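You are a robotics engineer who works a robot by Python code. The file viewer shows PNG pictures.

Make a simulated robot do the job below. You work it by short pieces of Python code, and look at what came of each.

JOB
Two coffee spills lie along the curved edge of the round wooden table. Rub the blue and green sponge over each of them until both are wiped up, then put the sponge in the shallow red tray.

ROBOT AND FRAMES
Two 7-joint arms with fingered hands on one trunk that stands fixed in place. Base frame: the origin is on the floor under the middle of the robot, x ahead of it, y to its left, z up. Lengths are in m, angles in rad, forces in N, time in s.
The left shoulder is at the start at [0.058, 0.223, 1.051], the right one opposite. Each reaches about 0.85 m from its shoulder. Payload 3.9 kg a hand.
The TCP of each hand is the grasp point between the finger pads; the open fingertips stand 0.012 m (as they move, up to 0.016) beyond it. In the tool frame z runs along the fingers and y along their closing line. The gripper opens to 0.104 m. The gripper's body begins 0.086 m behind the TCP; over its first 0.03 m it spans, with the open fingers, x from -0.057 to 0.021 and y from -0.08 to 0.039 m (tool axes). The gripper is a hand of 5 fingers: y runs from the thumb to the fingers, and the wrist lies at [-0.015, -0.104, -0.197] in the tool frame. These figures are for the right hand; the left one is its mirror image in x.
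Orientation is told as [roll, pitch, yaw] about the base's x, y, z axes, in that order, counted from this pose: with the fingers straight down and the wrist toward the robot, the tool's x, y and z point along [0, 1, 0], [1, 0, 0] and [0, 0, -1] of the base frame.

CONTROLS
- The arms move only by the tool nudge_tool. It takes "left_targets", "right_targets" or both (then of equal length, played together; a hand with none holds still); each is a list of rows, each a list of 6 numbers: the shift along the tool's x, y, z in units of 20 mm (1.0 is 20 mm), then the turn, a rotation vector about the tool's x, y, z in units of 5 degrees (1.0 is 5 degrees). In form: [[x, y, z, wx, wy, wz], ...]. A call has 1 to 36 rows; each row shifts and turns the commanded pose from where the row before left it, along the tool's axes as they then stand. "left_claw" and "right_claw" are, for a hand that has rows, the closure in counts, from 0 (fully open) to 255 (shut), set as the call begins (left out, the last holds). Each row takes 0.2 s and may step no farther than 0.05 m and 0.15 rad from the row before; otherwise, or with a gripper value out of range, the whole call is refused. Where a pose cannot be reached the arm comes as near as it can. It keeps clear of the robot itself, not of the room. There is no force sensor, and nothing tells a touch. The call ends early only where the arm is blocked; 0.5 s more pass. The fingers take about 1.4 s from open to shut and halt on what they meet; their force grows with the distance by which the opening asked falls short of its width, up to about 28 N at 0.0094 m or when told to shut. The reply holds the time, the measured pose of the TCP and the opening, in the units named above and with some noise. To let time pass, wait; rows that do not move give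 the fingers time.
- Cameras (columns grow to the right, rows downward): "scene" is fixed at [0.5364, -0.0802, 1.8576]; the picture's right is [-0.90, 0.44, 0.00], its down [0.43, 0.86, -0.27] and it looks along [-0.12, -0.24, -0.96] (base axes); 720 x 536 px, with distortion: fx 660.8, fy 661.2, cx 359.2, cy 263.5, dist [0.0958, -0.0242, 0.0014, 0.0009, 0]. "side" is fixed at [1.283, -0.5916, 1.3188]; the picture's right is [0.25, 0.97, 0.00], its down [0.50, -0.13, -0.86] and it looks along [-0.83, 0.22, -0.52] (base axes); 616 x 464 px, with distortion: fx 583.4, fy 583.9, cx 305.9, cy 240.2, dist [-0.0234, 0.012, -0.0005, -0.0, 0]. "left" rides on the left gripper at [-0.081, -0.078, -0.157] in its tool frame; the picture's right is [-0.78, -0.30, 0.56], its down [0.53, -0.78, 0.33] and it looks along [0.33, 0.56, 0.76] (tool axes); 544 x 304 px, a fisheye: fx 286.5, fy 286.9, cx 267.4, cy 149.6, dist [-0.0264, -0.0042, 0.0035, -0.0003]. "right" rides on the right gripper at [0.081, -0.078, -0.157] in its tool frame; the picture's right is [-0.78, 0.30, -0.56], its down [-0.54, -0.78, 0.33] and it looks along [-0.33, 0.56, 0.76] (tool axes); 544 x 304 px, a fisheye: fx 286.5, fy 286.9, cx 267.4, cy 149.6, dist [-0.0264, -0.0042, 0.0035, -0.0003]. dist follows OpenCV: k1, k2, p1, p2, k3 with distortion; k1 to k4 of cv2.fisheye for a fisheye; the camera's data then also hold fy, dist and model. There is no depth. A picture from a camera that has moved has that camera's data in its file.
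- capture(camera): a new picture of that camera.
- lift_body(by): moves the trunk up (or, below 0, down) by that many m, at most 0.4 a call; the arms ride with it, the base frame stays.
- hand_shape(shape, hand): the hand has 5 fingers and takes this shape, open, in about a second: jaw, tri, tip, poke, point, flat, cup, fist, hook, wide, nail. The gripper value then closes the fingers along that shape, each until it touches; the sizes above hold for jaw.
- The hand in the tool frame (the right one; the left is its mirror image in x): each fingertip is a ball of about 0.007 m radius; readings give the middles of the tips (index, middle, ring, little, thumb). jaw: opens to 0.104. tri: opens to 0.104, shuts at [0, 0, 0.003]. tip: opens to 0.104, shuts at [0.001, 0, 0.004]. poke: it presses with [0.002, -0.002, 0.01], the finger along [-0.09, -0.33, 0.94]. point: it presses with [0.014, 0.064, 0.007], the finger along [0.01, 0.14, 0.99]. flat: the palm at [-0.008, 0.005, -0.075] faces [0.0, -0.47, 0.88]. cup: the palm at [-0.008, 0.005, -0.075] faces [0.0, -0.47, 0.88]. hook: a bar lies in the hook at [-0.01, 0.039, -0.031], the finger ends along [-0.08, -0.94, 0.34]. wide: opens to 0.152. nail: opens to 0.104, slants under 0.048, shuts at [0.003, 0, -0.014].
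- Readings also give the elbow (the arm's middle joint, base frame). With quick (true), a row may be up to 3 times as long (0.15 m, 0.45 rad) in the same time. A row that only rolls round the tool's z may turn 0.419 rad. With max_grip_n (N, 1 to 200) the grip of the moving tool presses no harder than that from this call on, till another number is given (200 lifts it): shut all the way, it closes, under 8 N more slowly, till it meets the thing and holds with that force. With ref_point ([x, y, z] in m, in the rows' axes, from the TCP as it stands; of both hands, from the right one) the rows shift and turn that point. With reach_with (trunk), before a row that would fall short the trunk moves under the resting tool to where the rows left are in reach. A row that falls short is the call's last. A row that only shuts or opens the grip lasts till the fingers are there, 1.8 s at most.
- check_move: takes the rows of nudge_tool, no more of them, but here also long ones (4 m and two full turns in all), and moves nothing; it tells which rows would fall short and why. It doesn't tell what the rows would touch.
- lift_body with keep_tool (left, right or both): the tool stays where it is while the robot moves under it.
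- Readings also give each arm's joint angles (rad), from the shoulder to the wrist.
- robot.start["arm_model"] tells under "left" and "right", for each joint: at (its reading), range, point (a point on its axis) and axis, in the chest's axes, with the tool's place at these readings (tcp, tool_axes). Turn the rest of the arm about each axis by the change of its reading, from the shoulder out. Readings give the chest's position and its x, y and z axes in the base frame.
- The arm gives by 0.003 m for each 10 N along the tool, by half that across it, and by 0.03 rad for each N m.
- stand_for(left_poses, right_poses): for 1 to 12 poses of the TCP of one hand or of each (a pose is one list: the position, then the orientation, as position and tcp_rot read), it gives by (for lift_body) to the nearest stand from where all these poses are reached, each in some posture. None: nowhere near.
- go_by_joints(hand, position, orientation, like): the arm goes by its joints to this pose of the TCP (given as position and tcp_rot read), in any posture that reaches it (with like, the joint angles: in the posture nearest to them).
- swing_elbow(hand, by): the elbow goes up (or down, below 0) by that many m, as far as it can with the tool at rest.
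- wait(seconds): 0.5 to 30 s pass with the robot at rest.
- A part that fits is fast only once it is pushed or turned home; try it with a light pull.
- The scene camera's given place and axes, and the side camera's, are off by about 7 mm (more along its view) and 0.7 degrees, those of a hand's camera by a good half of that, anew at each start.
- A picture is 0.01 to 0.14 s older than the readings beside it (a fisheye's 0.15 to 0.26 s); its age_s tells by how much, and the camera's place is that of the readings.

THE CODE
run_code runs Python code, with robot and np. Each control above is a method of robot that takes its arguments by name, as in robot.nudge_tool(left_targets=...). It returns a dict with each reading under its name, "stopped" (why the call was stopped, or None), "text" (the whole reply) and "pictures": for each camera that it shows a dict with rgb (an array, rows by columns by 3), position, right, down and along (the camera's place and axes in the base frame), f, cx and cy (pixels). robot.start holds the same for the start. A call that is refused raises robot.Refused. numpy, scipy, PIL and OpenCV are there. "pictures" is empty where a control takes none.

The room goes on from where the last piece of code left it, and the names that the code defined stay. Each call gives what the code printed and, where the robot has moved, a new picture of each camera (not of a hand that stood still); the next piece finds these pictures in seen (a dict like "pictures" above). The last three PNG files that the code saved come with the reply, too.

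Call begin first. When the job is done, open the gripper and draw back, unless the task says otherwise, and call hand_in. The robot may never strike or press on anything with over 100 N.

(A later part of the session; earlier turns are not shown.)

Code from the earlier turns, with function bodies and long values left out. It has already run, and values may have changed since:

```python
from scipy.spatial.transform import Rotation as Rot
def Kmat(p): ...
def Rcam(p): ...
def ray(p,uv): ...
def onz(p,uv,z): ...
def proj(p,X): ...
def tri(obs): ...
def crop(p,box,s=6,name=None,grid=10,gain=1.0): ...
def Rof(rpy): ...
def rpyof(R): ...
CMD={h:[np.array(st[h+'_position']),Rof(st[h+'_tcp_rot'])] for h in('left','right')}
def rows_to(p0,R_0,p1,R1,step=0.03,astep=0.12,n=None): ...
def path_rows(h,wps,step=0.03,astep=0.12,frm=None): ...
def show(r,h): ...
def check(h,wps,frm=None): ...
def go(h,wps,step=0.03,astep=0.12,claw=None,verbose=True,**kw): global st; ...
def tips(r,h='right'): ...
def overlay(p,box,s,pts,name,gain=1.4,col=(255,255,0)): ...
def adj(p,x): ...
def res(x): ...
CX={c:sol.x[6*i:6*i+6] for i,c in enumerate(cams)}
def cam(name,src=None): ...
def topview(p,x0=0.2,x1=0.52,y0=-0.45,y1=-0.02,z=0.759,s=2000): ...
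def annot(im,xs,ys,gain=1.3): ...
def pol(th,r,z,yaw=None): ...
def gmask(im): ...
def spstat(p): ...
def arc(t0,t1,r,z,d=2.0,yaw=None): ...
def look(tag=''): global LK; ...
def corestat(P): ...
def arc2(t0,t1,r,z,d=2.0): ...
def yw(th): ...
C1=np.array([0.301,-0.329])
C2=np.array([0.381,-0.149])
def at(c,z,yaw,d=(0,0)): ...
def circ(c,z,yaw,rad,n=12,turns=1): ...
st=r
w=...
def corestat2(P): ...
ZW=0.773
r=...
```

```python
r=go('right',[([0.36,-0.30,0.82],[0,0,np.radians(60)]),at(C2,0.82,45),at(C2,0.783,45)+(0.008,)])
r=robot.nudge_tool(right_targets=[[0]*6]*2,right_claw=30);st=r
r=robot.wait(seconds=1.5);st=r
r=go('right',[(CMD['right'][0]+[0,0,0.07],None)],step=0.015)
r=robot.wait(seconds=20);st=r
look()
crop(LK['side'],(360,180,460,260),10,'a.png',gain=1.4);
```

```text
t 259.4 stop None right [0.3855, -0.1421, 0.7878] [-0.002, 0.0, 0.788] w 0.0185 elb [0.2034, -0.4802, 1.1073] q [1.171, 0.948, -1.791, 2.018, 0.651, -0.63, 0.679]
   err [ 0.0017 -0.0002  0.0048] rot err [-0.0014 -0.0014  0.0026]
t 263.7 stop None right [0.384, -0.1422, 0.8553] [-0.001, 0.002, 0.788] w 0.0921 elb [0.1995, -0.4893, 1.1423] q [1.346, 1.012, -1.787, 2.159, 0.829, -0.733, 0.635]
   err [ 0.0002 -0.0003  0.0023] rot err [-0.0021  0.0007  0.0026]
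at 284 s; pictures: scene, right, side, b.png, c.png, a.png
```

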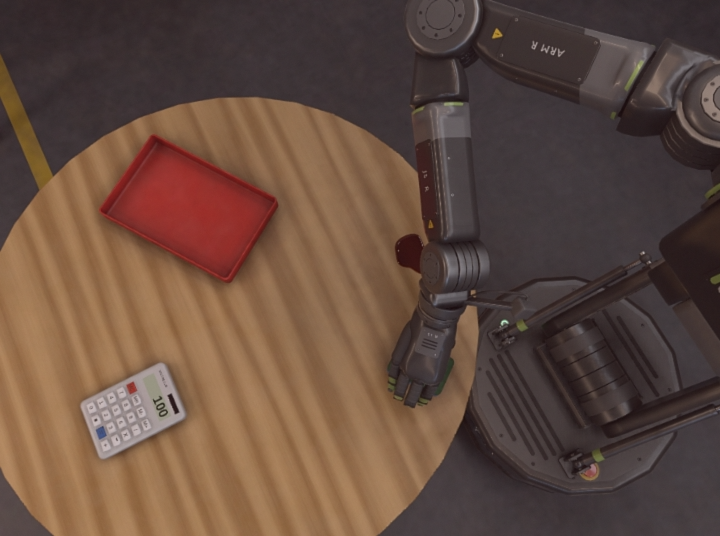

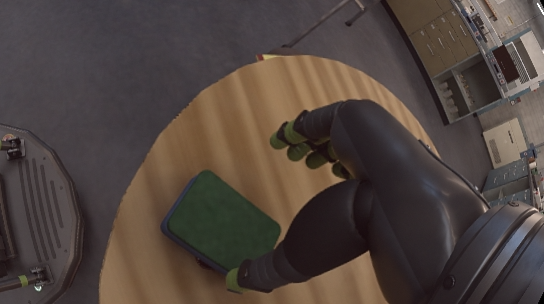

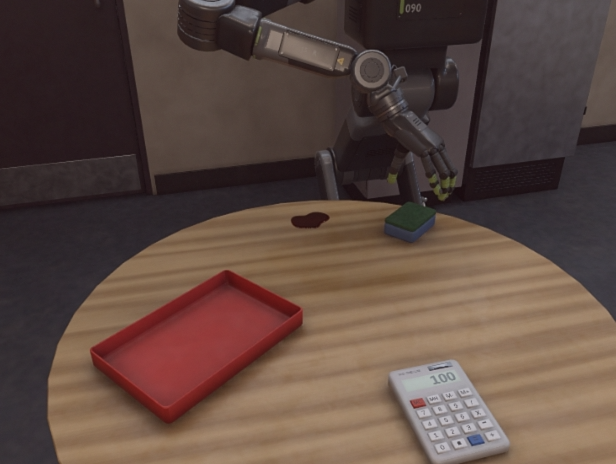

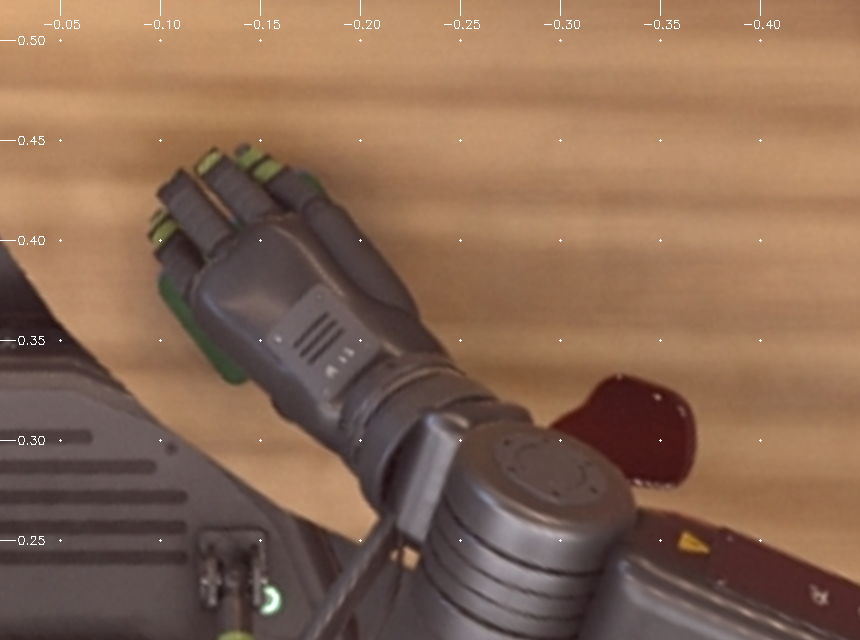

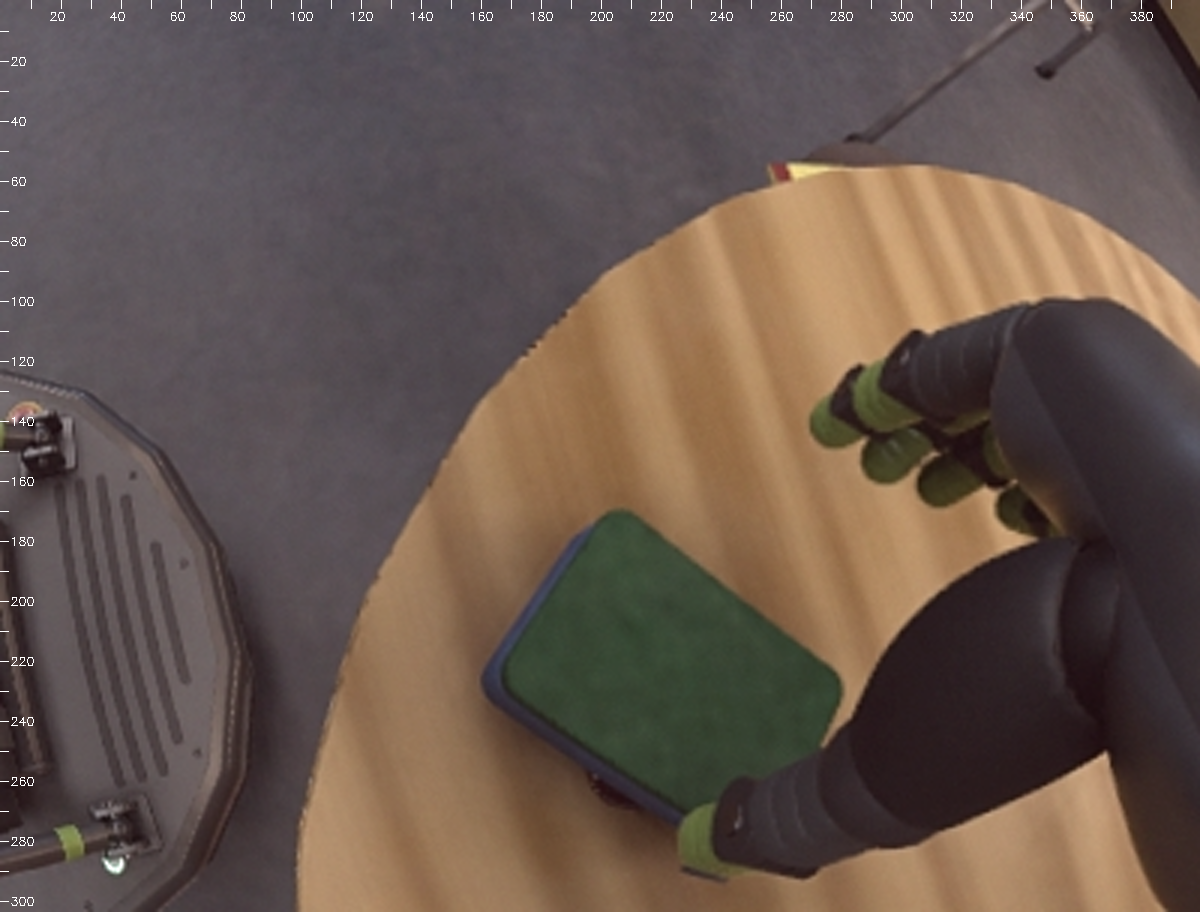

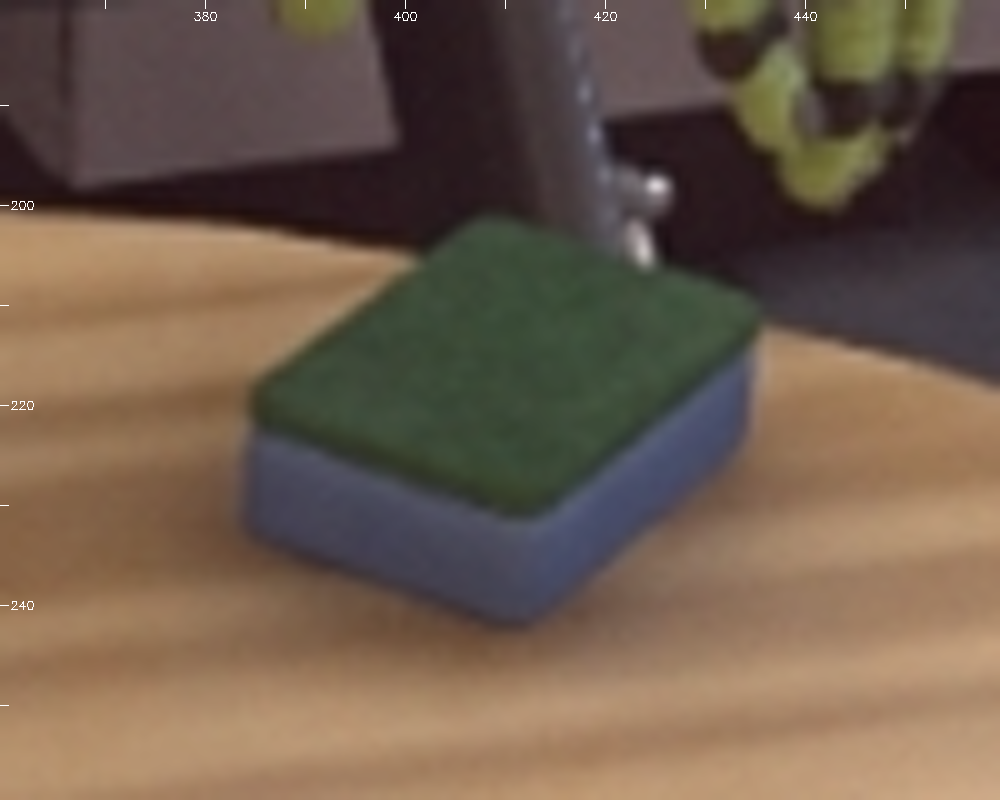

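```python
cr=adj(LK['right'],CX['right'])
q2=onz(cr,[(205,166.5),(283,227.5),(164.5,225.5)],0.790);cc=(q2[1]+q2[2])/2;lg=q2[0]-q2[1];yy=np.degrees(np.arctan2(lg[1],lg[0]))-90;print(q2,cc,yy)
def at(c,z,yaw,d=(0,0),oy=0.0):
    R=Rof([0,0,np.radians(yaw)]);return (np.array([c[0]+d[0],c[1]+d[1],z])+0.004*R[:,0]+oy*R[:,1],R)
r=go('right',[at(cc,0.82,yy),at(cc,0.779,yy)+(0.008,)])
r=robot.nudge_tool(right_targets=[[0]*6]*2,right_claw=135);st=r
r=robot.wait(seconds=2.0);st=r
print(r['right_position'],r['right_width'],r['right_fingertips'])
u=np.array([0.75,-0.66]);v=np.array([0.66,0.75]);z=0.7765
w=[at(C2,z,45)]
for i in range(2): w+=[at(C2,z,45,0.075*u),at(C2,z,45,-0.02*u)]
w+=[at(C2,z,45)]
for i in range(2): w+=[at(C2,z,45,0.05*v+0.005*u),at(C2,z,45,-0.05*v+0.005*u)]
r=go('right',w,step=0.008)
print(r['right_position'],r['right_width'],r['right_fingertips'])
r=go('right',[(CMD['right'][0]+[0,0,0.03],None,0.01),([0.47,-0.27,0.83],[0,0,np.radians(35)])])
look();print(corestat2(LK))
```

```text
[[ 0.3812 -0.094   0.79  ]
 [ 0.4387 -0.1692  0.79  ]
 [ 0.3306 -0.1322  0.79  ]] [ 0.3846 -0.1507  0.79  ] 37.39489689075188
t 285.9 stop None right [0.383, -0.1494, 0.781] [0.0, 0.004, 0.655] w 0.0921 elb [0.1987, -0.4786, 1.0944] q [1.112, 0.96, -1.751, 2.051, 0.518, -0.716, 0.866]
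   err [ 0.0008 -0.0019  0.002 ] rot err [-0.0024  0.0032  0.0023]
[0.3831, -0.1494, 0.7812] 0.0369 [[0.0057, 0.0272, 0.0039], [-0.0105, 0.0232, 0.0054], [-0.0281, 0.0217, 0.0013], [-0.0424, 0.0197, -0.0126], [0.0016, -0.0318, 0.003]]
t 310.4 stop None right [0.3501, -0.1881, 0.7788] [0.0, -0.003, 0.786] w 0.0371 elb [0.1621, -0.5094, 1.1192] q [1.141, 1.115, -1.841, 2.098, 0.586, -0.539, 0.658]
   err [ 0.0012 -0.0011  0.0023] rot err [ 0.0021 -0.0021  0.0006]
[0.3501, -0.1881, 0.7788] 0.0371 [[0.0059, 0.0254, 0.0043], [-0.0107, 0.0229, 0.0055], [-0.0282, 0.0211, 0.0001], [-0.0424, 0.0197, -0.0126], [0.0016, -0.0319, 0.0026]]
t 312.6 stop None right [0.4722, -0.2707, 0.831] [0.003, -0.002, 0.612] w 0.0371 elb [0.1759, -0.5054, 1.1667] q [1.473, 1.108, -1.944, 1.785, 1.248, -0.473, 0.23]
   err [ 0.0022 -0.0007  0.001 ] rot err [0.0036 0.0001 0.0011]
[436, array([49.9, 23.7, 20.9]), 493, array([44.9, 22.7, 22. ])]
at 313 s; pictures: scene, right, side, a.png, b.png, c.png
```

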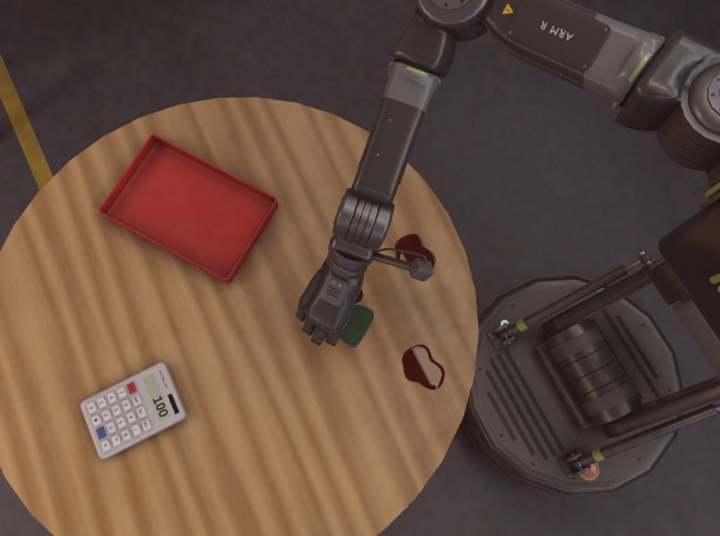

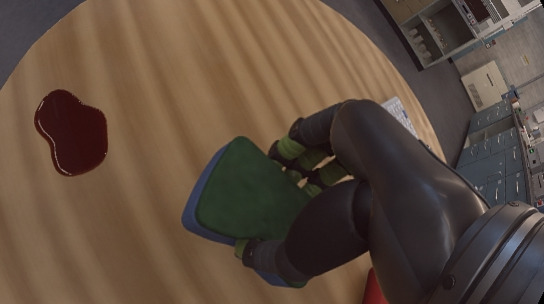

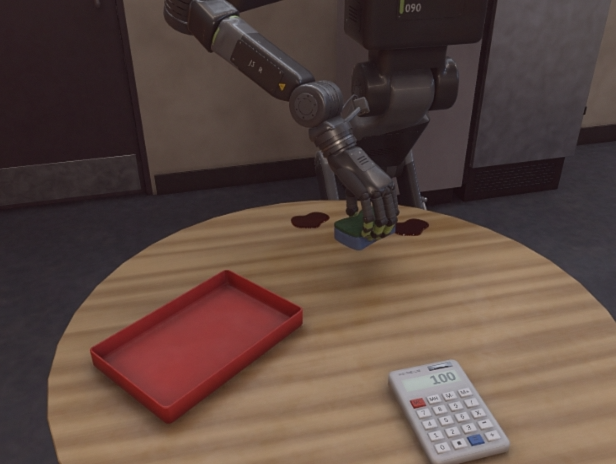

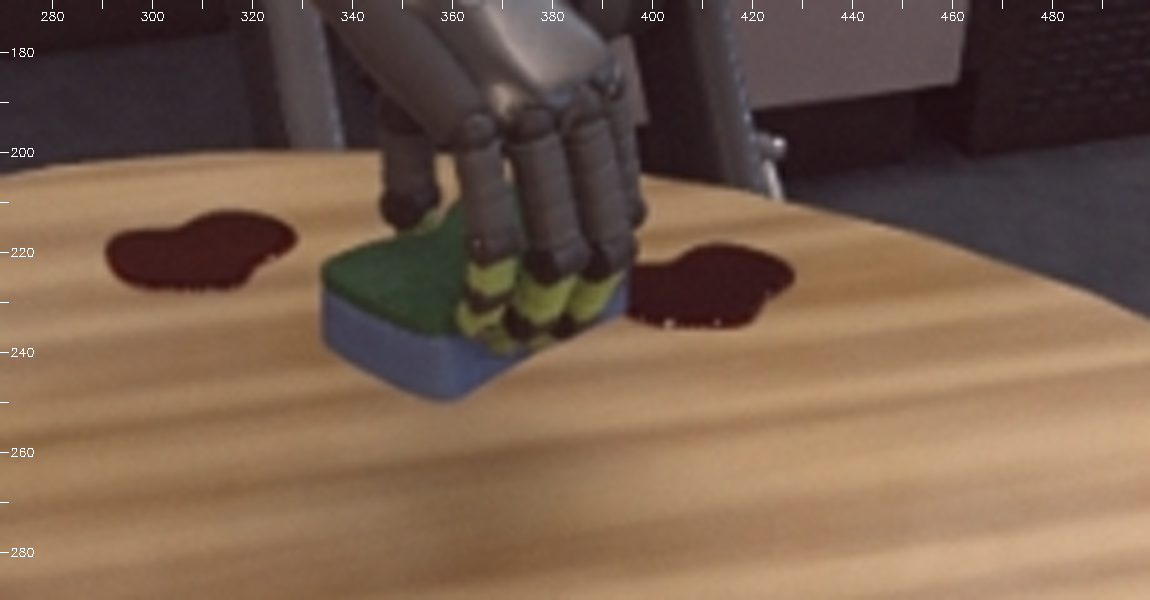

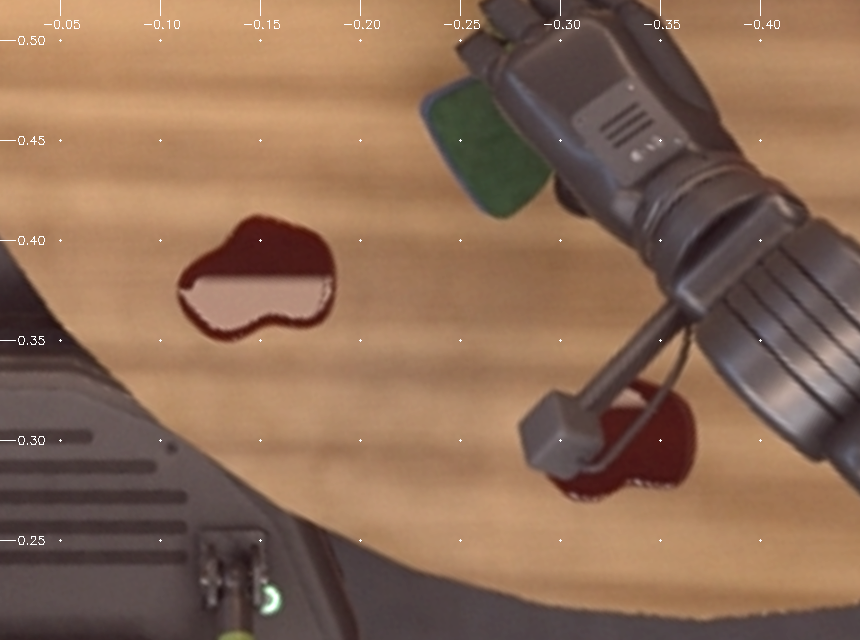

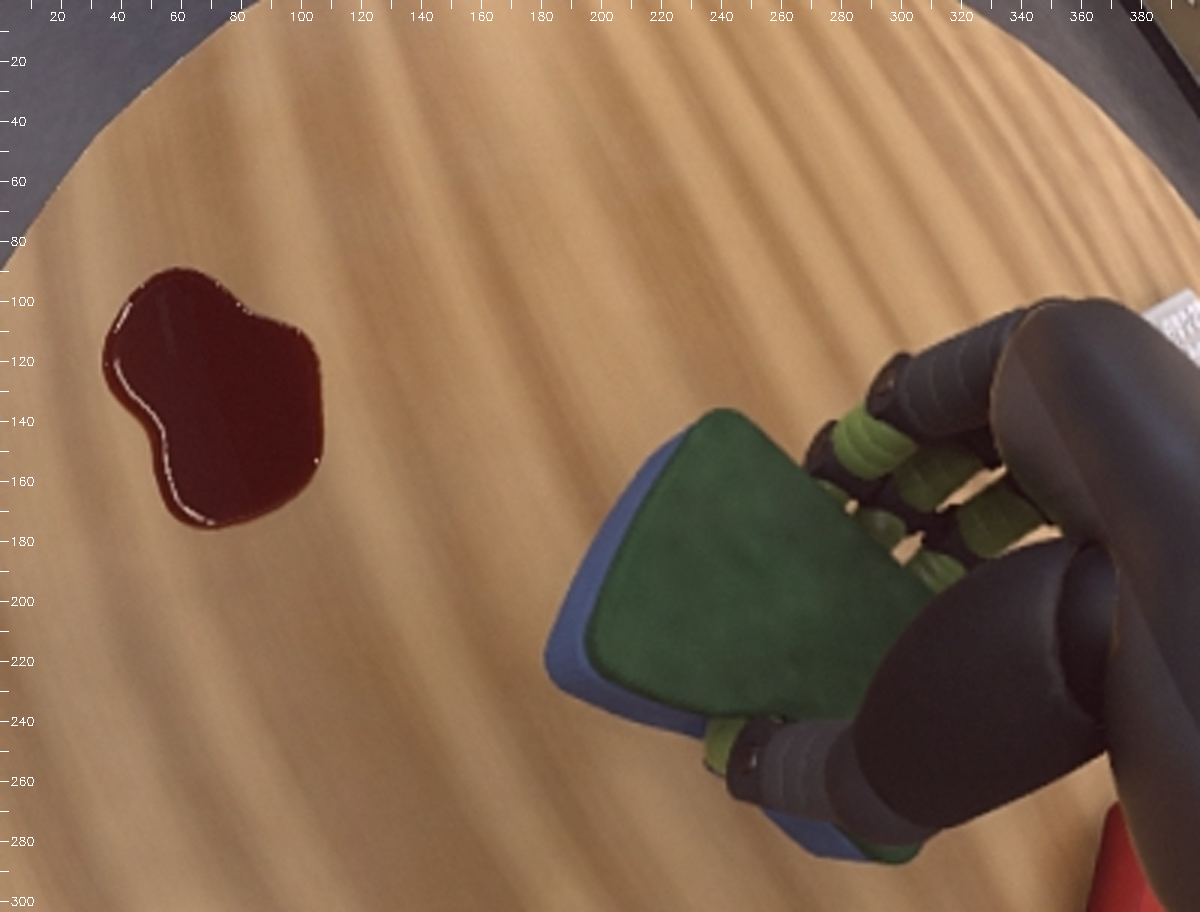

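```python
r=go('right',[at(C2,0.81,45),at(C2,0.781,45)+(0.008,)])
r=robot.nudge_tool(right_targets=[[0]*6]*2,right_claw=205);st=r
r=robot.wait(seconds=1.5);st=r;print(r['right_width'],r['right_fingertips'])
ZW=0.767
r=go('right',[at(C2,ZW,45,oy=0.007)],step=0.004)
w=[]
for i in range(6): w+=[at(C2,ZW,45,0.04*v,oy=0.007),at(C2,ZW,45,-0.04*v,oy=0.007)]
r=go('right',w,step=0.041)
print(r['right_width'],r['right_fingertips'])
if not r['stopped']:
    r=go('right',[(CMD['right'][0]*[1,1,0]+[0,0,0.80],None,0.01),at(C1,0.80,70,oy=0.007),at(C1,0.782,70,oy=0.007)+(0.008,),at(C1,ZW,70,oy=0.007)+(0.004,)])
    v1=np.array([0.2,0.98]);w=[]
    for i in range(6): w+=[at(C1,ZW,70,0.04*v1,oy=0.007),at(C1,ZW,70,-0.04*v1,oy=0.007)]
    r=go('right',w,step=0.041)
    print(r['right_width'],r['right_fingertips'])
    r=go('right',[(CMD['right'][0]*[1,1,0]+[0,0,0.81],None,0.01),([0.33,-0.44,0.83],[0,0,np.radians(70)])])
look();print(corestat2(LK))
```

```text
t 314.9 stop None right [0.3802, -0.1463, 0.7825] [0.0, 0.003, 0.782] w 0.0371 elb [0.2029, -0.4778, 1.1093] q [1.196, 0.963, -1.841, 2.033, 0.614, -0.611, 0.724]
   err [ 0.002  -0.0001  0.0015] rot err [-0.0021  0.0021 -0.0034]
0.0205 [[0.0049, 0.0208, 0.0038], [-0.0107, 0.017, 0.0036], [-0.0277, 0.0139, 0.0005], [-0.0427, 0.0135, -0.0121], [0.0031, -0.0234, 0.0046]]
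t 318.9 stop None right [0.3833, -0.142, 0.7754] [-0.001, 0.004, 0.783] w 0.0216 elb [0.2069, -0.4743, 1.1043] q [1.182, 0.932, -1.836, 1.995, 0.614, -0.607, 0.724]
   err [ 0.0002 -0.0008  0.0084] rot err [-0.0035  0.0021 -0.0024]
t 324.0 stop None right [0.3606, -0.1678, 0.7737] [-0.003, -0.009, 0.786] w 0.0215 elb [0.1768, -0.4958, 1.1107] q [1.131, 1.04, -1.833, 2.059, 0.541, -0.562, 0.719]
   err [0.0039 0.0034 0.0067] rot err [ 0.0042 -0.0085  0.0006]
0.0215 [[0.005, 0.0197, 0.0039], [-0.0104, 0.0181, 0.005], [-0.0278, 0.0173, 0.0014], [-0.0431, 0.0139, -0.0121], [0.0035, -0.0195, 0.0037]]
t 327.8 stop None right [0.2997, -0.323, 0.7753] [-0.004, 0.002, 1.224] w 0.0225 elb [0.0802, -0.5429, 1.1688] q [1.358, 1.414, -2.086, 1.902, 2.07, -0.476, -1.283]
   err [ 0.0001 -0.0019  0.0083] rot err [-0.0032 -0.0031  0.0023]
t 332.8 stop None right [0.2938, -0.3583, 0.773] [-0.003, -0.006, 1.224] w 0.0207 elb [0.063, -0.5473, 1.173] q [1.204, 1.468, -1.936, 1.822, 2.217, -0.55, -1.492]
   err [0.0022 0.002  0.006 ] rot err [ 0.0046 -0.0049  0.0023]
0.0207 [[0.0061, 0.0203, 0.0044], [-0.0108, 0.0176, 0.0047], [-0.0285, 0.0191, -0.0001], [-0.0431, 0.0139, -0.0121], [0.0027, -0.0191, 0.0025]]
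t 335.0 stop None right [0.3301, -0.4426, 0.8325] [0.002, -0.002, 1.225] w 0.0205 elb [0.0483, -0.549, 1.1842] q [1.283, 1.525, -1.789, 1.607, 2.306, -0.897, -1.583]
   err [ 0.0001 -0.0026  0.0025] rot err [0.0026 0.0012 0.0033]
[440, array([48.8, 23.6, 20.8]), 468, array([47.1, 22.1, 20.8])]
at 335 s; pictures: scene, right, side, a.png, b.png, c.png
```

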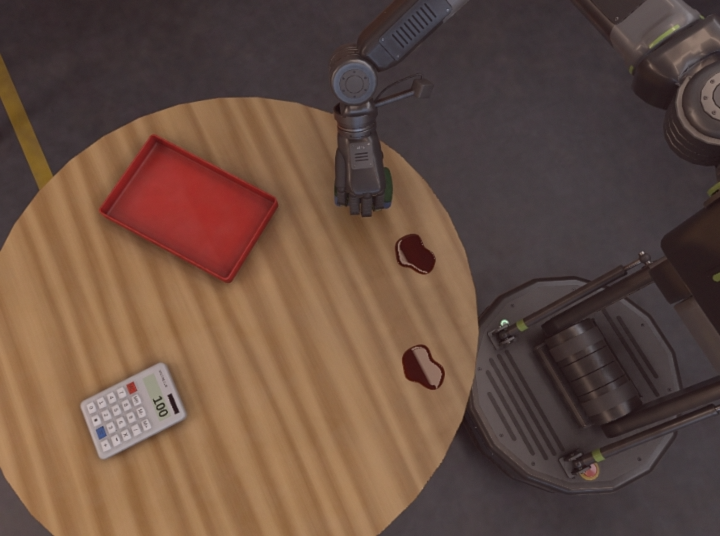

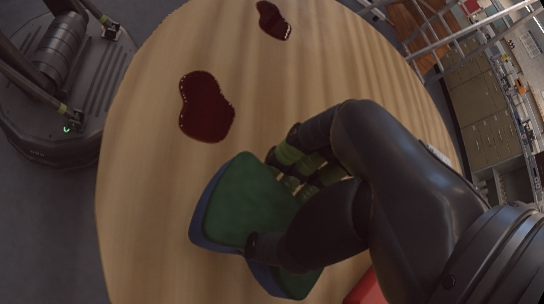

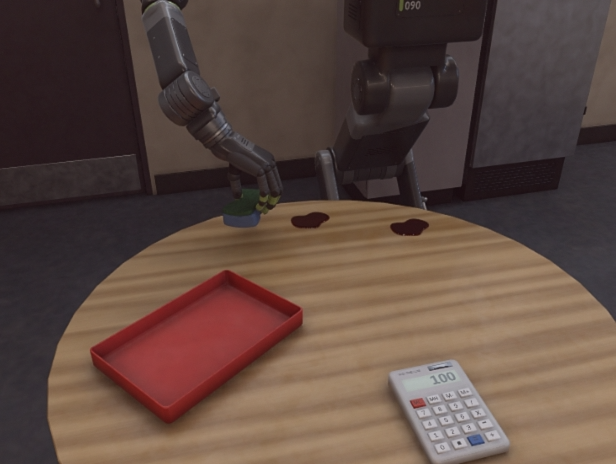

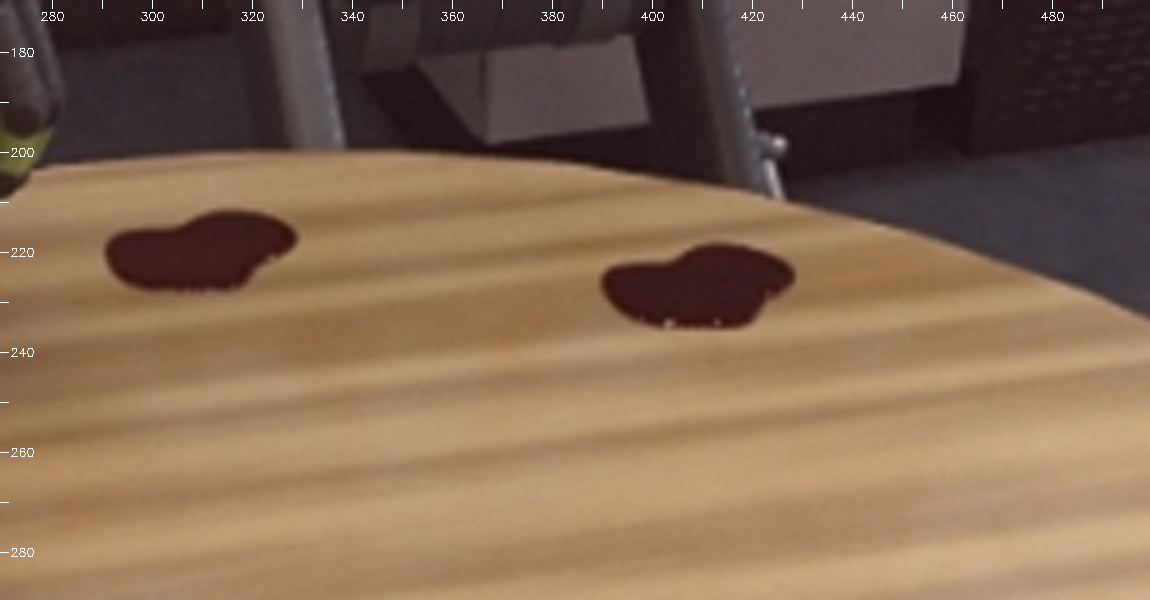

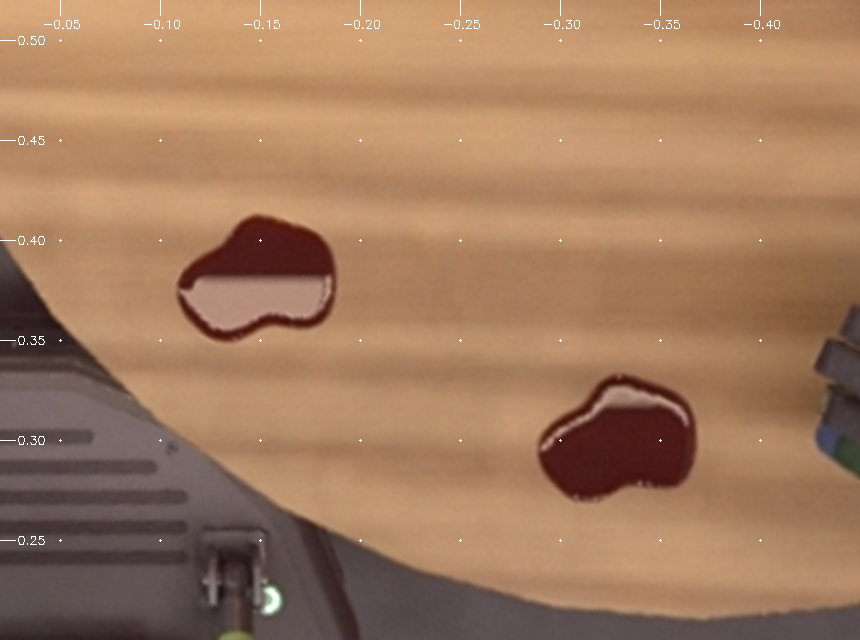

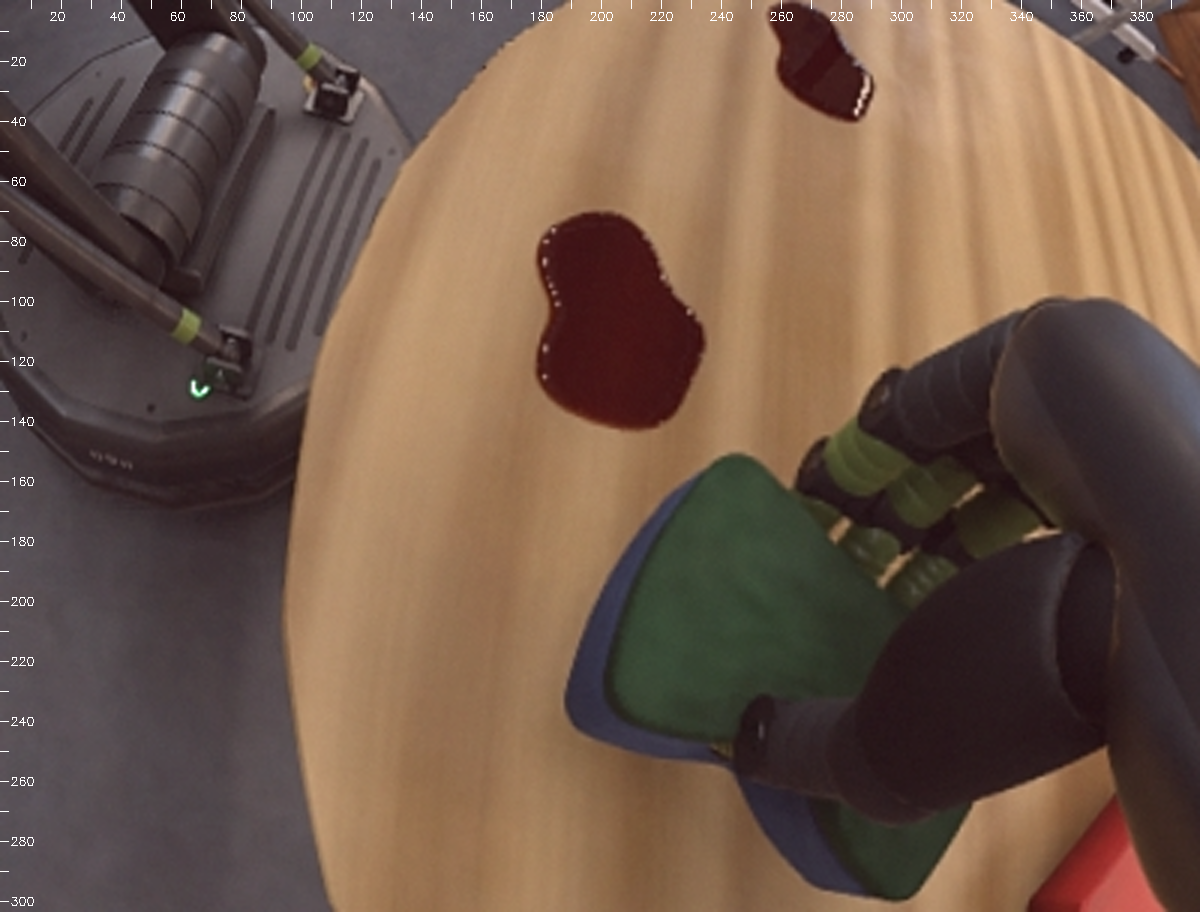

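```python
def RT(yaw,tau): return Rof([0,0,np.radians(yaw)])@Rot.from_rotvec([0,np.radians(tau),0]).as_matrix()
PF=np.array([0.49,-0.27])
for yaw in(0,20,40):
    print('yaw',yaw)
    P=lambda z:[PF[0],PF[1],z]
    check('right',[([0.40,-0.36,0.84],RT(50,0)),(P(0.84),RT(yaw,0)),(P(0.84),RT(yaw,-35)),(P(0.778),None),(P(0.86),None),(P(0.86),RT(yaw,55)),(P(0.81),None),(P(0.92),None),(P(0.92),RT(yaw,-55)),(P(0.81),None),(P(0.86),None),(P(0.86),RT(yaw,30)),(P(0.785),None)])
```

```text
yaw 0
every row is in reach
right fingertips at the last pose, as now bent (base frame): [[0.513, -0.264, 0.786], [0.51, -0.278, 0.777], [0.511, -0.295, 0.772], [0.505, -0.315, 0.776], [0.463, -0.267, 0.784]]
yaw 20
every row is in reach
right fingertips at the last pose, as now bent (base frame): [[0.509, -0.257, 0.786], [0.512, -0.272, 0.777], [0.518, -0.287, 0.772], [0.519, -0.307, 0.776], [0.464, -0.277, 0.784]]
yaw 40
every row is in reach
right fingertips at the last pose, as now bent (base frame): [[0.503, -0.251, 0.786], [0.51, -0.265, 0.777], [0.522, -0.277, 0.772], [0.53, -0.296, 0.776], [0.467, -0.286, 0.784]]
at 335 s; pictures: scene, side
```

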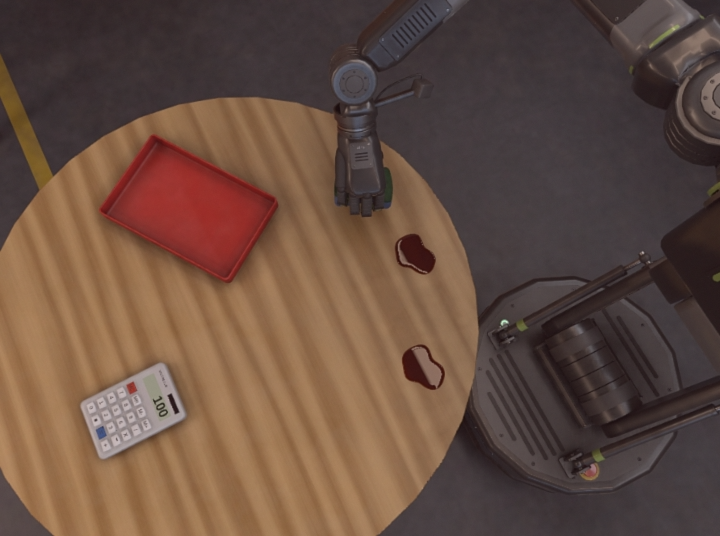

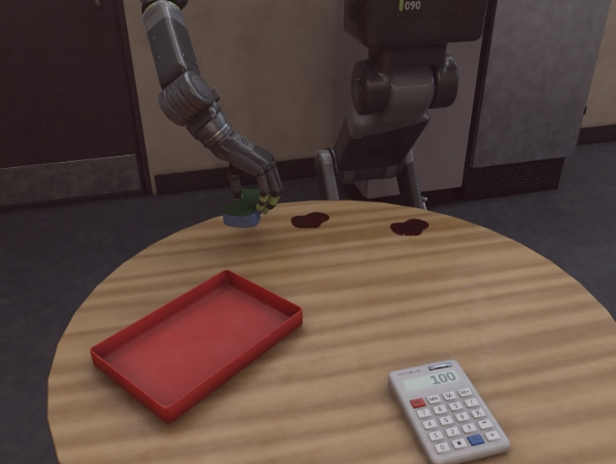

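```python
PF=np.array([0.49,-0.25])
r=go('right',[([0.40,-0.35,0.84],RT(45,0)),([*PF,0.82],RT(0,0)),([*PF,0.779],None,0.008)])
r=robot.nudge_tool(right_targets=[[0]*6]*2,right_claw=0);st=r
r=robot.wait(seconds=1.8);st=r
r=go('right',[([*PF,0.87],None,0.015),([*PF,0.87],RT(0,-35))])
look()
crop(LK['side'],(320,190,450,300),8,'a.png',gain=1.4);
```

```text
t 338.9 stop None right [0.4904, -0.2495, 0.7821] [-0.001, 0.0, 0.005] w 0.0208 elb [0.205, -0.4741, 1.1061] q [1.138, 0.935, -1.679, 1.763, 0.511, -0.864, 1.288]
   err [0.0004 0.0005 0.0031] rot err [-0.001 -0.     0.005]
t 345.0 stop None right [0.491, -0.2505, 0.8727] [-0.615, 0.003, 0.003] w 0.099 elb [0.2764, -0.4157, 1.1382] q [1.374, 0.686, -1.803, 1.866, 0.487, -1.607, 1.14]
   err [ 0.001  -0.0005  0.0027] rot err [-0.0041  0.003   0.003 ]
at 345 s; pictures: scene, right, side, b.png, c.png, a.png
```

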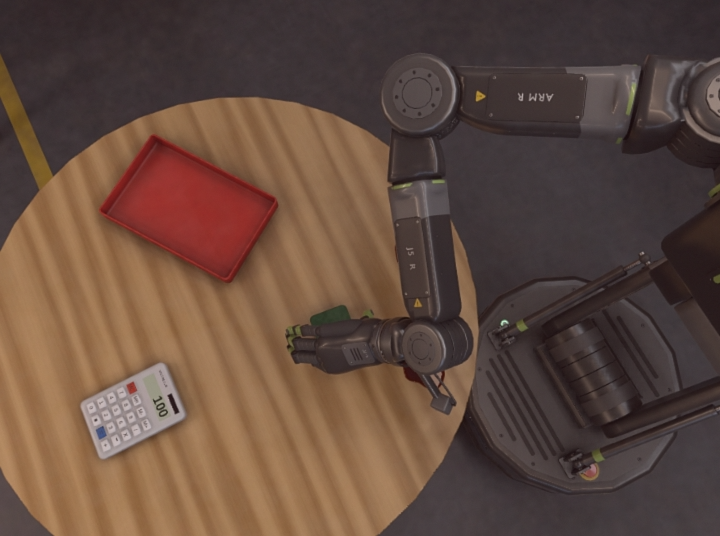

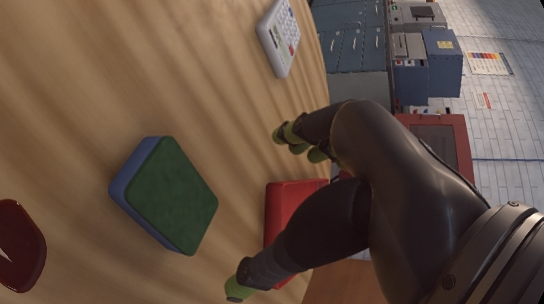

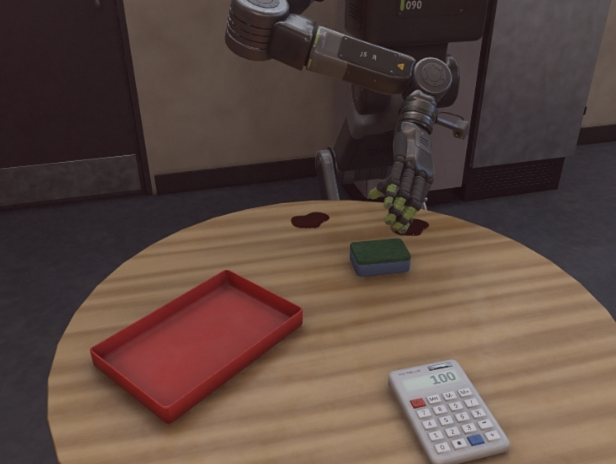

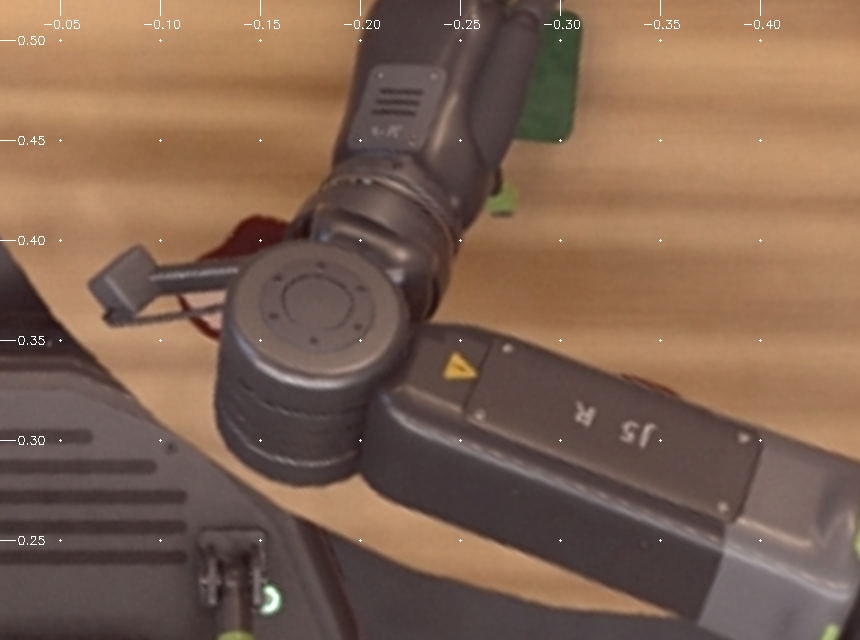

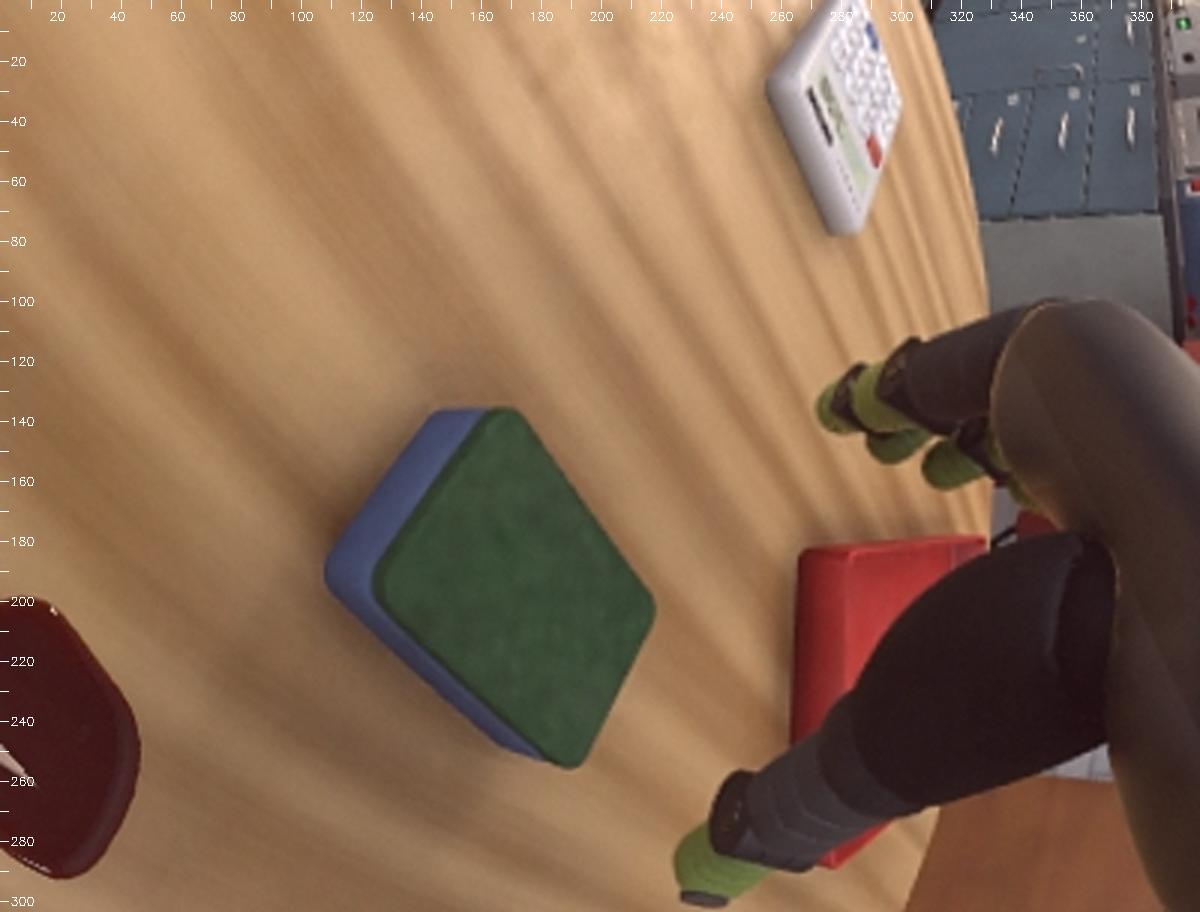

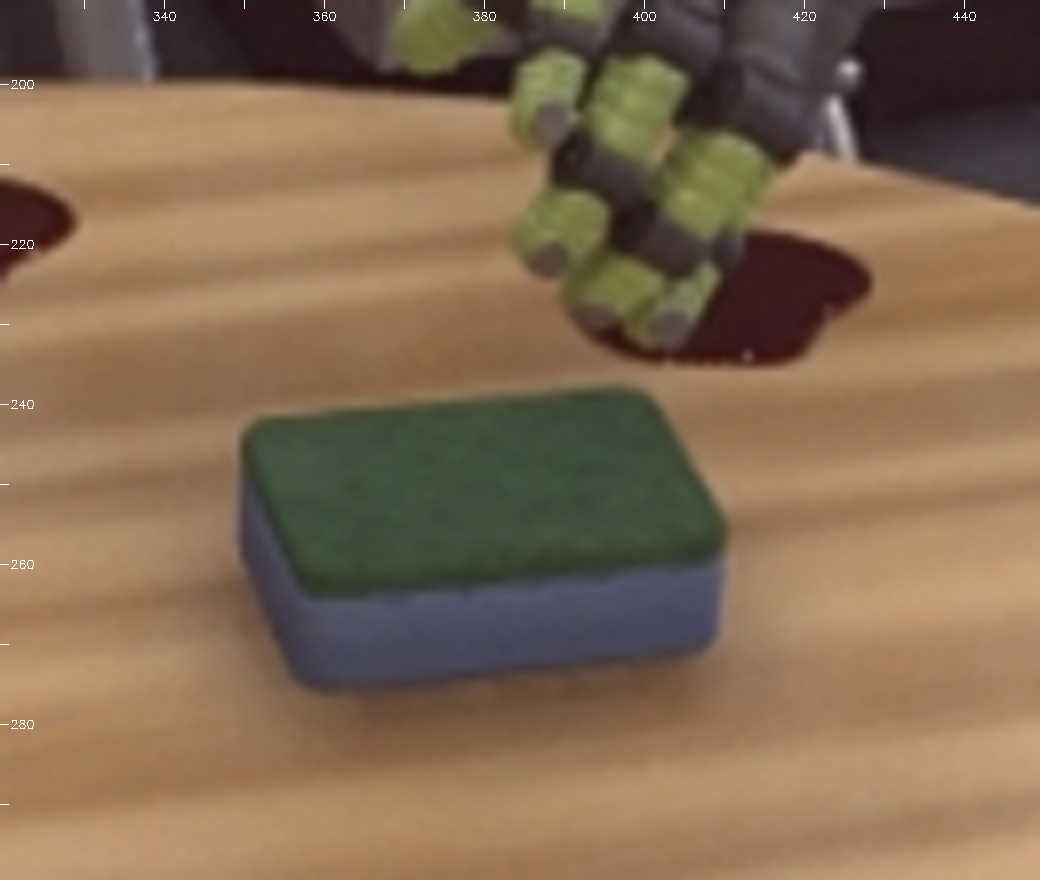

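```python
cr=adj(LK['right'],CX['right']);cs=adj(LK['side'],CX['side'])
q2=onz(cr,[(167,131.5),(219.5,201.5),(190,259),(122.5,195)],0.790);cc=q2.mean(0);lg=q2[0]-q2[1]+q2[3]-q2[2];yy=np.degrees(np.arctan2(lg[1],lg[0]))-90;print(q2,cc,yy)
q=onz(cs,[(348.5,242),(400,237.3),(411.5,256),(357,262)],0.790);print(q,q.mean(0))
cc=(cc+q.mean(0))/2
xh=Rof([0,0,np.radians(yy)])[:,0];yh=Rof([0,0,np.radians(yy)])[:,1]
g=cc+0.007*xh+0.002*yh;g[2]=0.779
r=go('right',[(g+[0,0,0.04],RT(yy,-35)),(g,None,0.008)])
r=robot.nudge_tool(right_targets=[[0]*6]*2,right_claw=150);st=r
r=robot.wait(seconds=2.0);st=r;print(r['right_position'],r['right_width'],r['right_fingertips'])
look()
crop(LK['side'],(320,190,450,300),8,'a.png',gain=1.4);
```

```text
[[ 0.521  -0.2097  0.79  ]
 [ 0.5169 -0.309   0.79  ]
 [ 0.4507 -0.3021  0.79  ]
 [ 0.4592 -0.2045  0.79  ]] [ 0.4869 -0.2563  0.79  ] -3.6648044615360362
[[ 0.4478 -0.2986  0.79  ]
 [ 0.4567 -0.2045  0.79  ]
 [ 0.52   -0.2099  0.79  ]
 [ 0.5131 -0.3054  0.79  ]] [ 0.4844 -0.2546  0.79  ]
t 347.4 stop None right [0.4895, -0.25, 0.7807] [-0.608, 0.001, -0.059] w 0.099 elb [0.2779, -0.3905, 1.0907] q [1.223, 0.588, -1.869, 1.662, 0.391, -1.515, 1.274]
   err [ 0.0014 -0.0014  0.0017] rot err [0.0029 0.0008 0.005 ]
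[0.4896, -0.2497, 0.7811] 0.0313 [[0.0062, 0.0209, 0.0051], [-0.0105, 0.0185, 0.0036], [-0.0275, 0.0137, 0.0008], [-0.043, 0.0145, -0.0112], [0.0, -0.0327, 0.0031]]
at 351 s; pictures: scene, right, side, b.png, c.png, a.png
```

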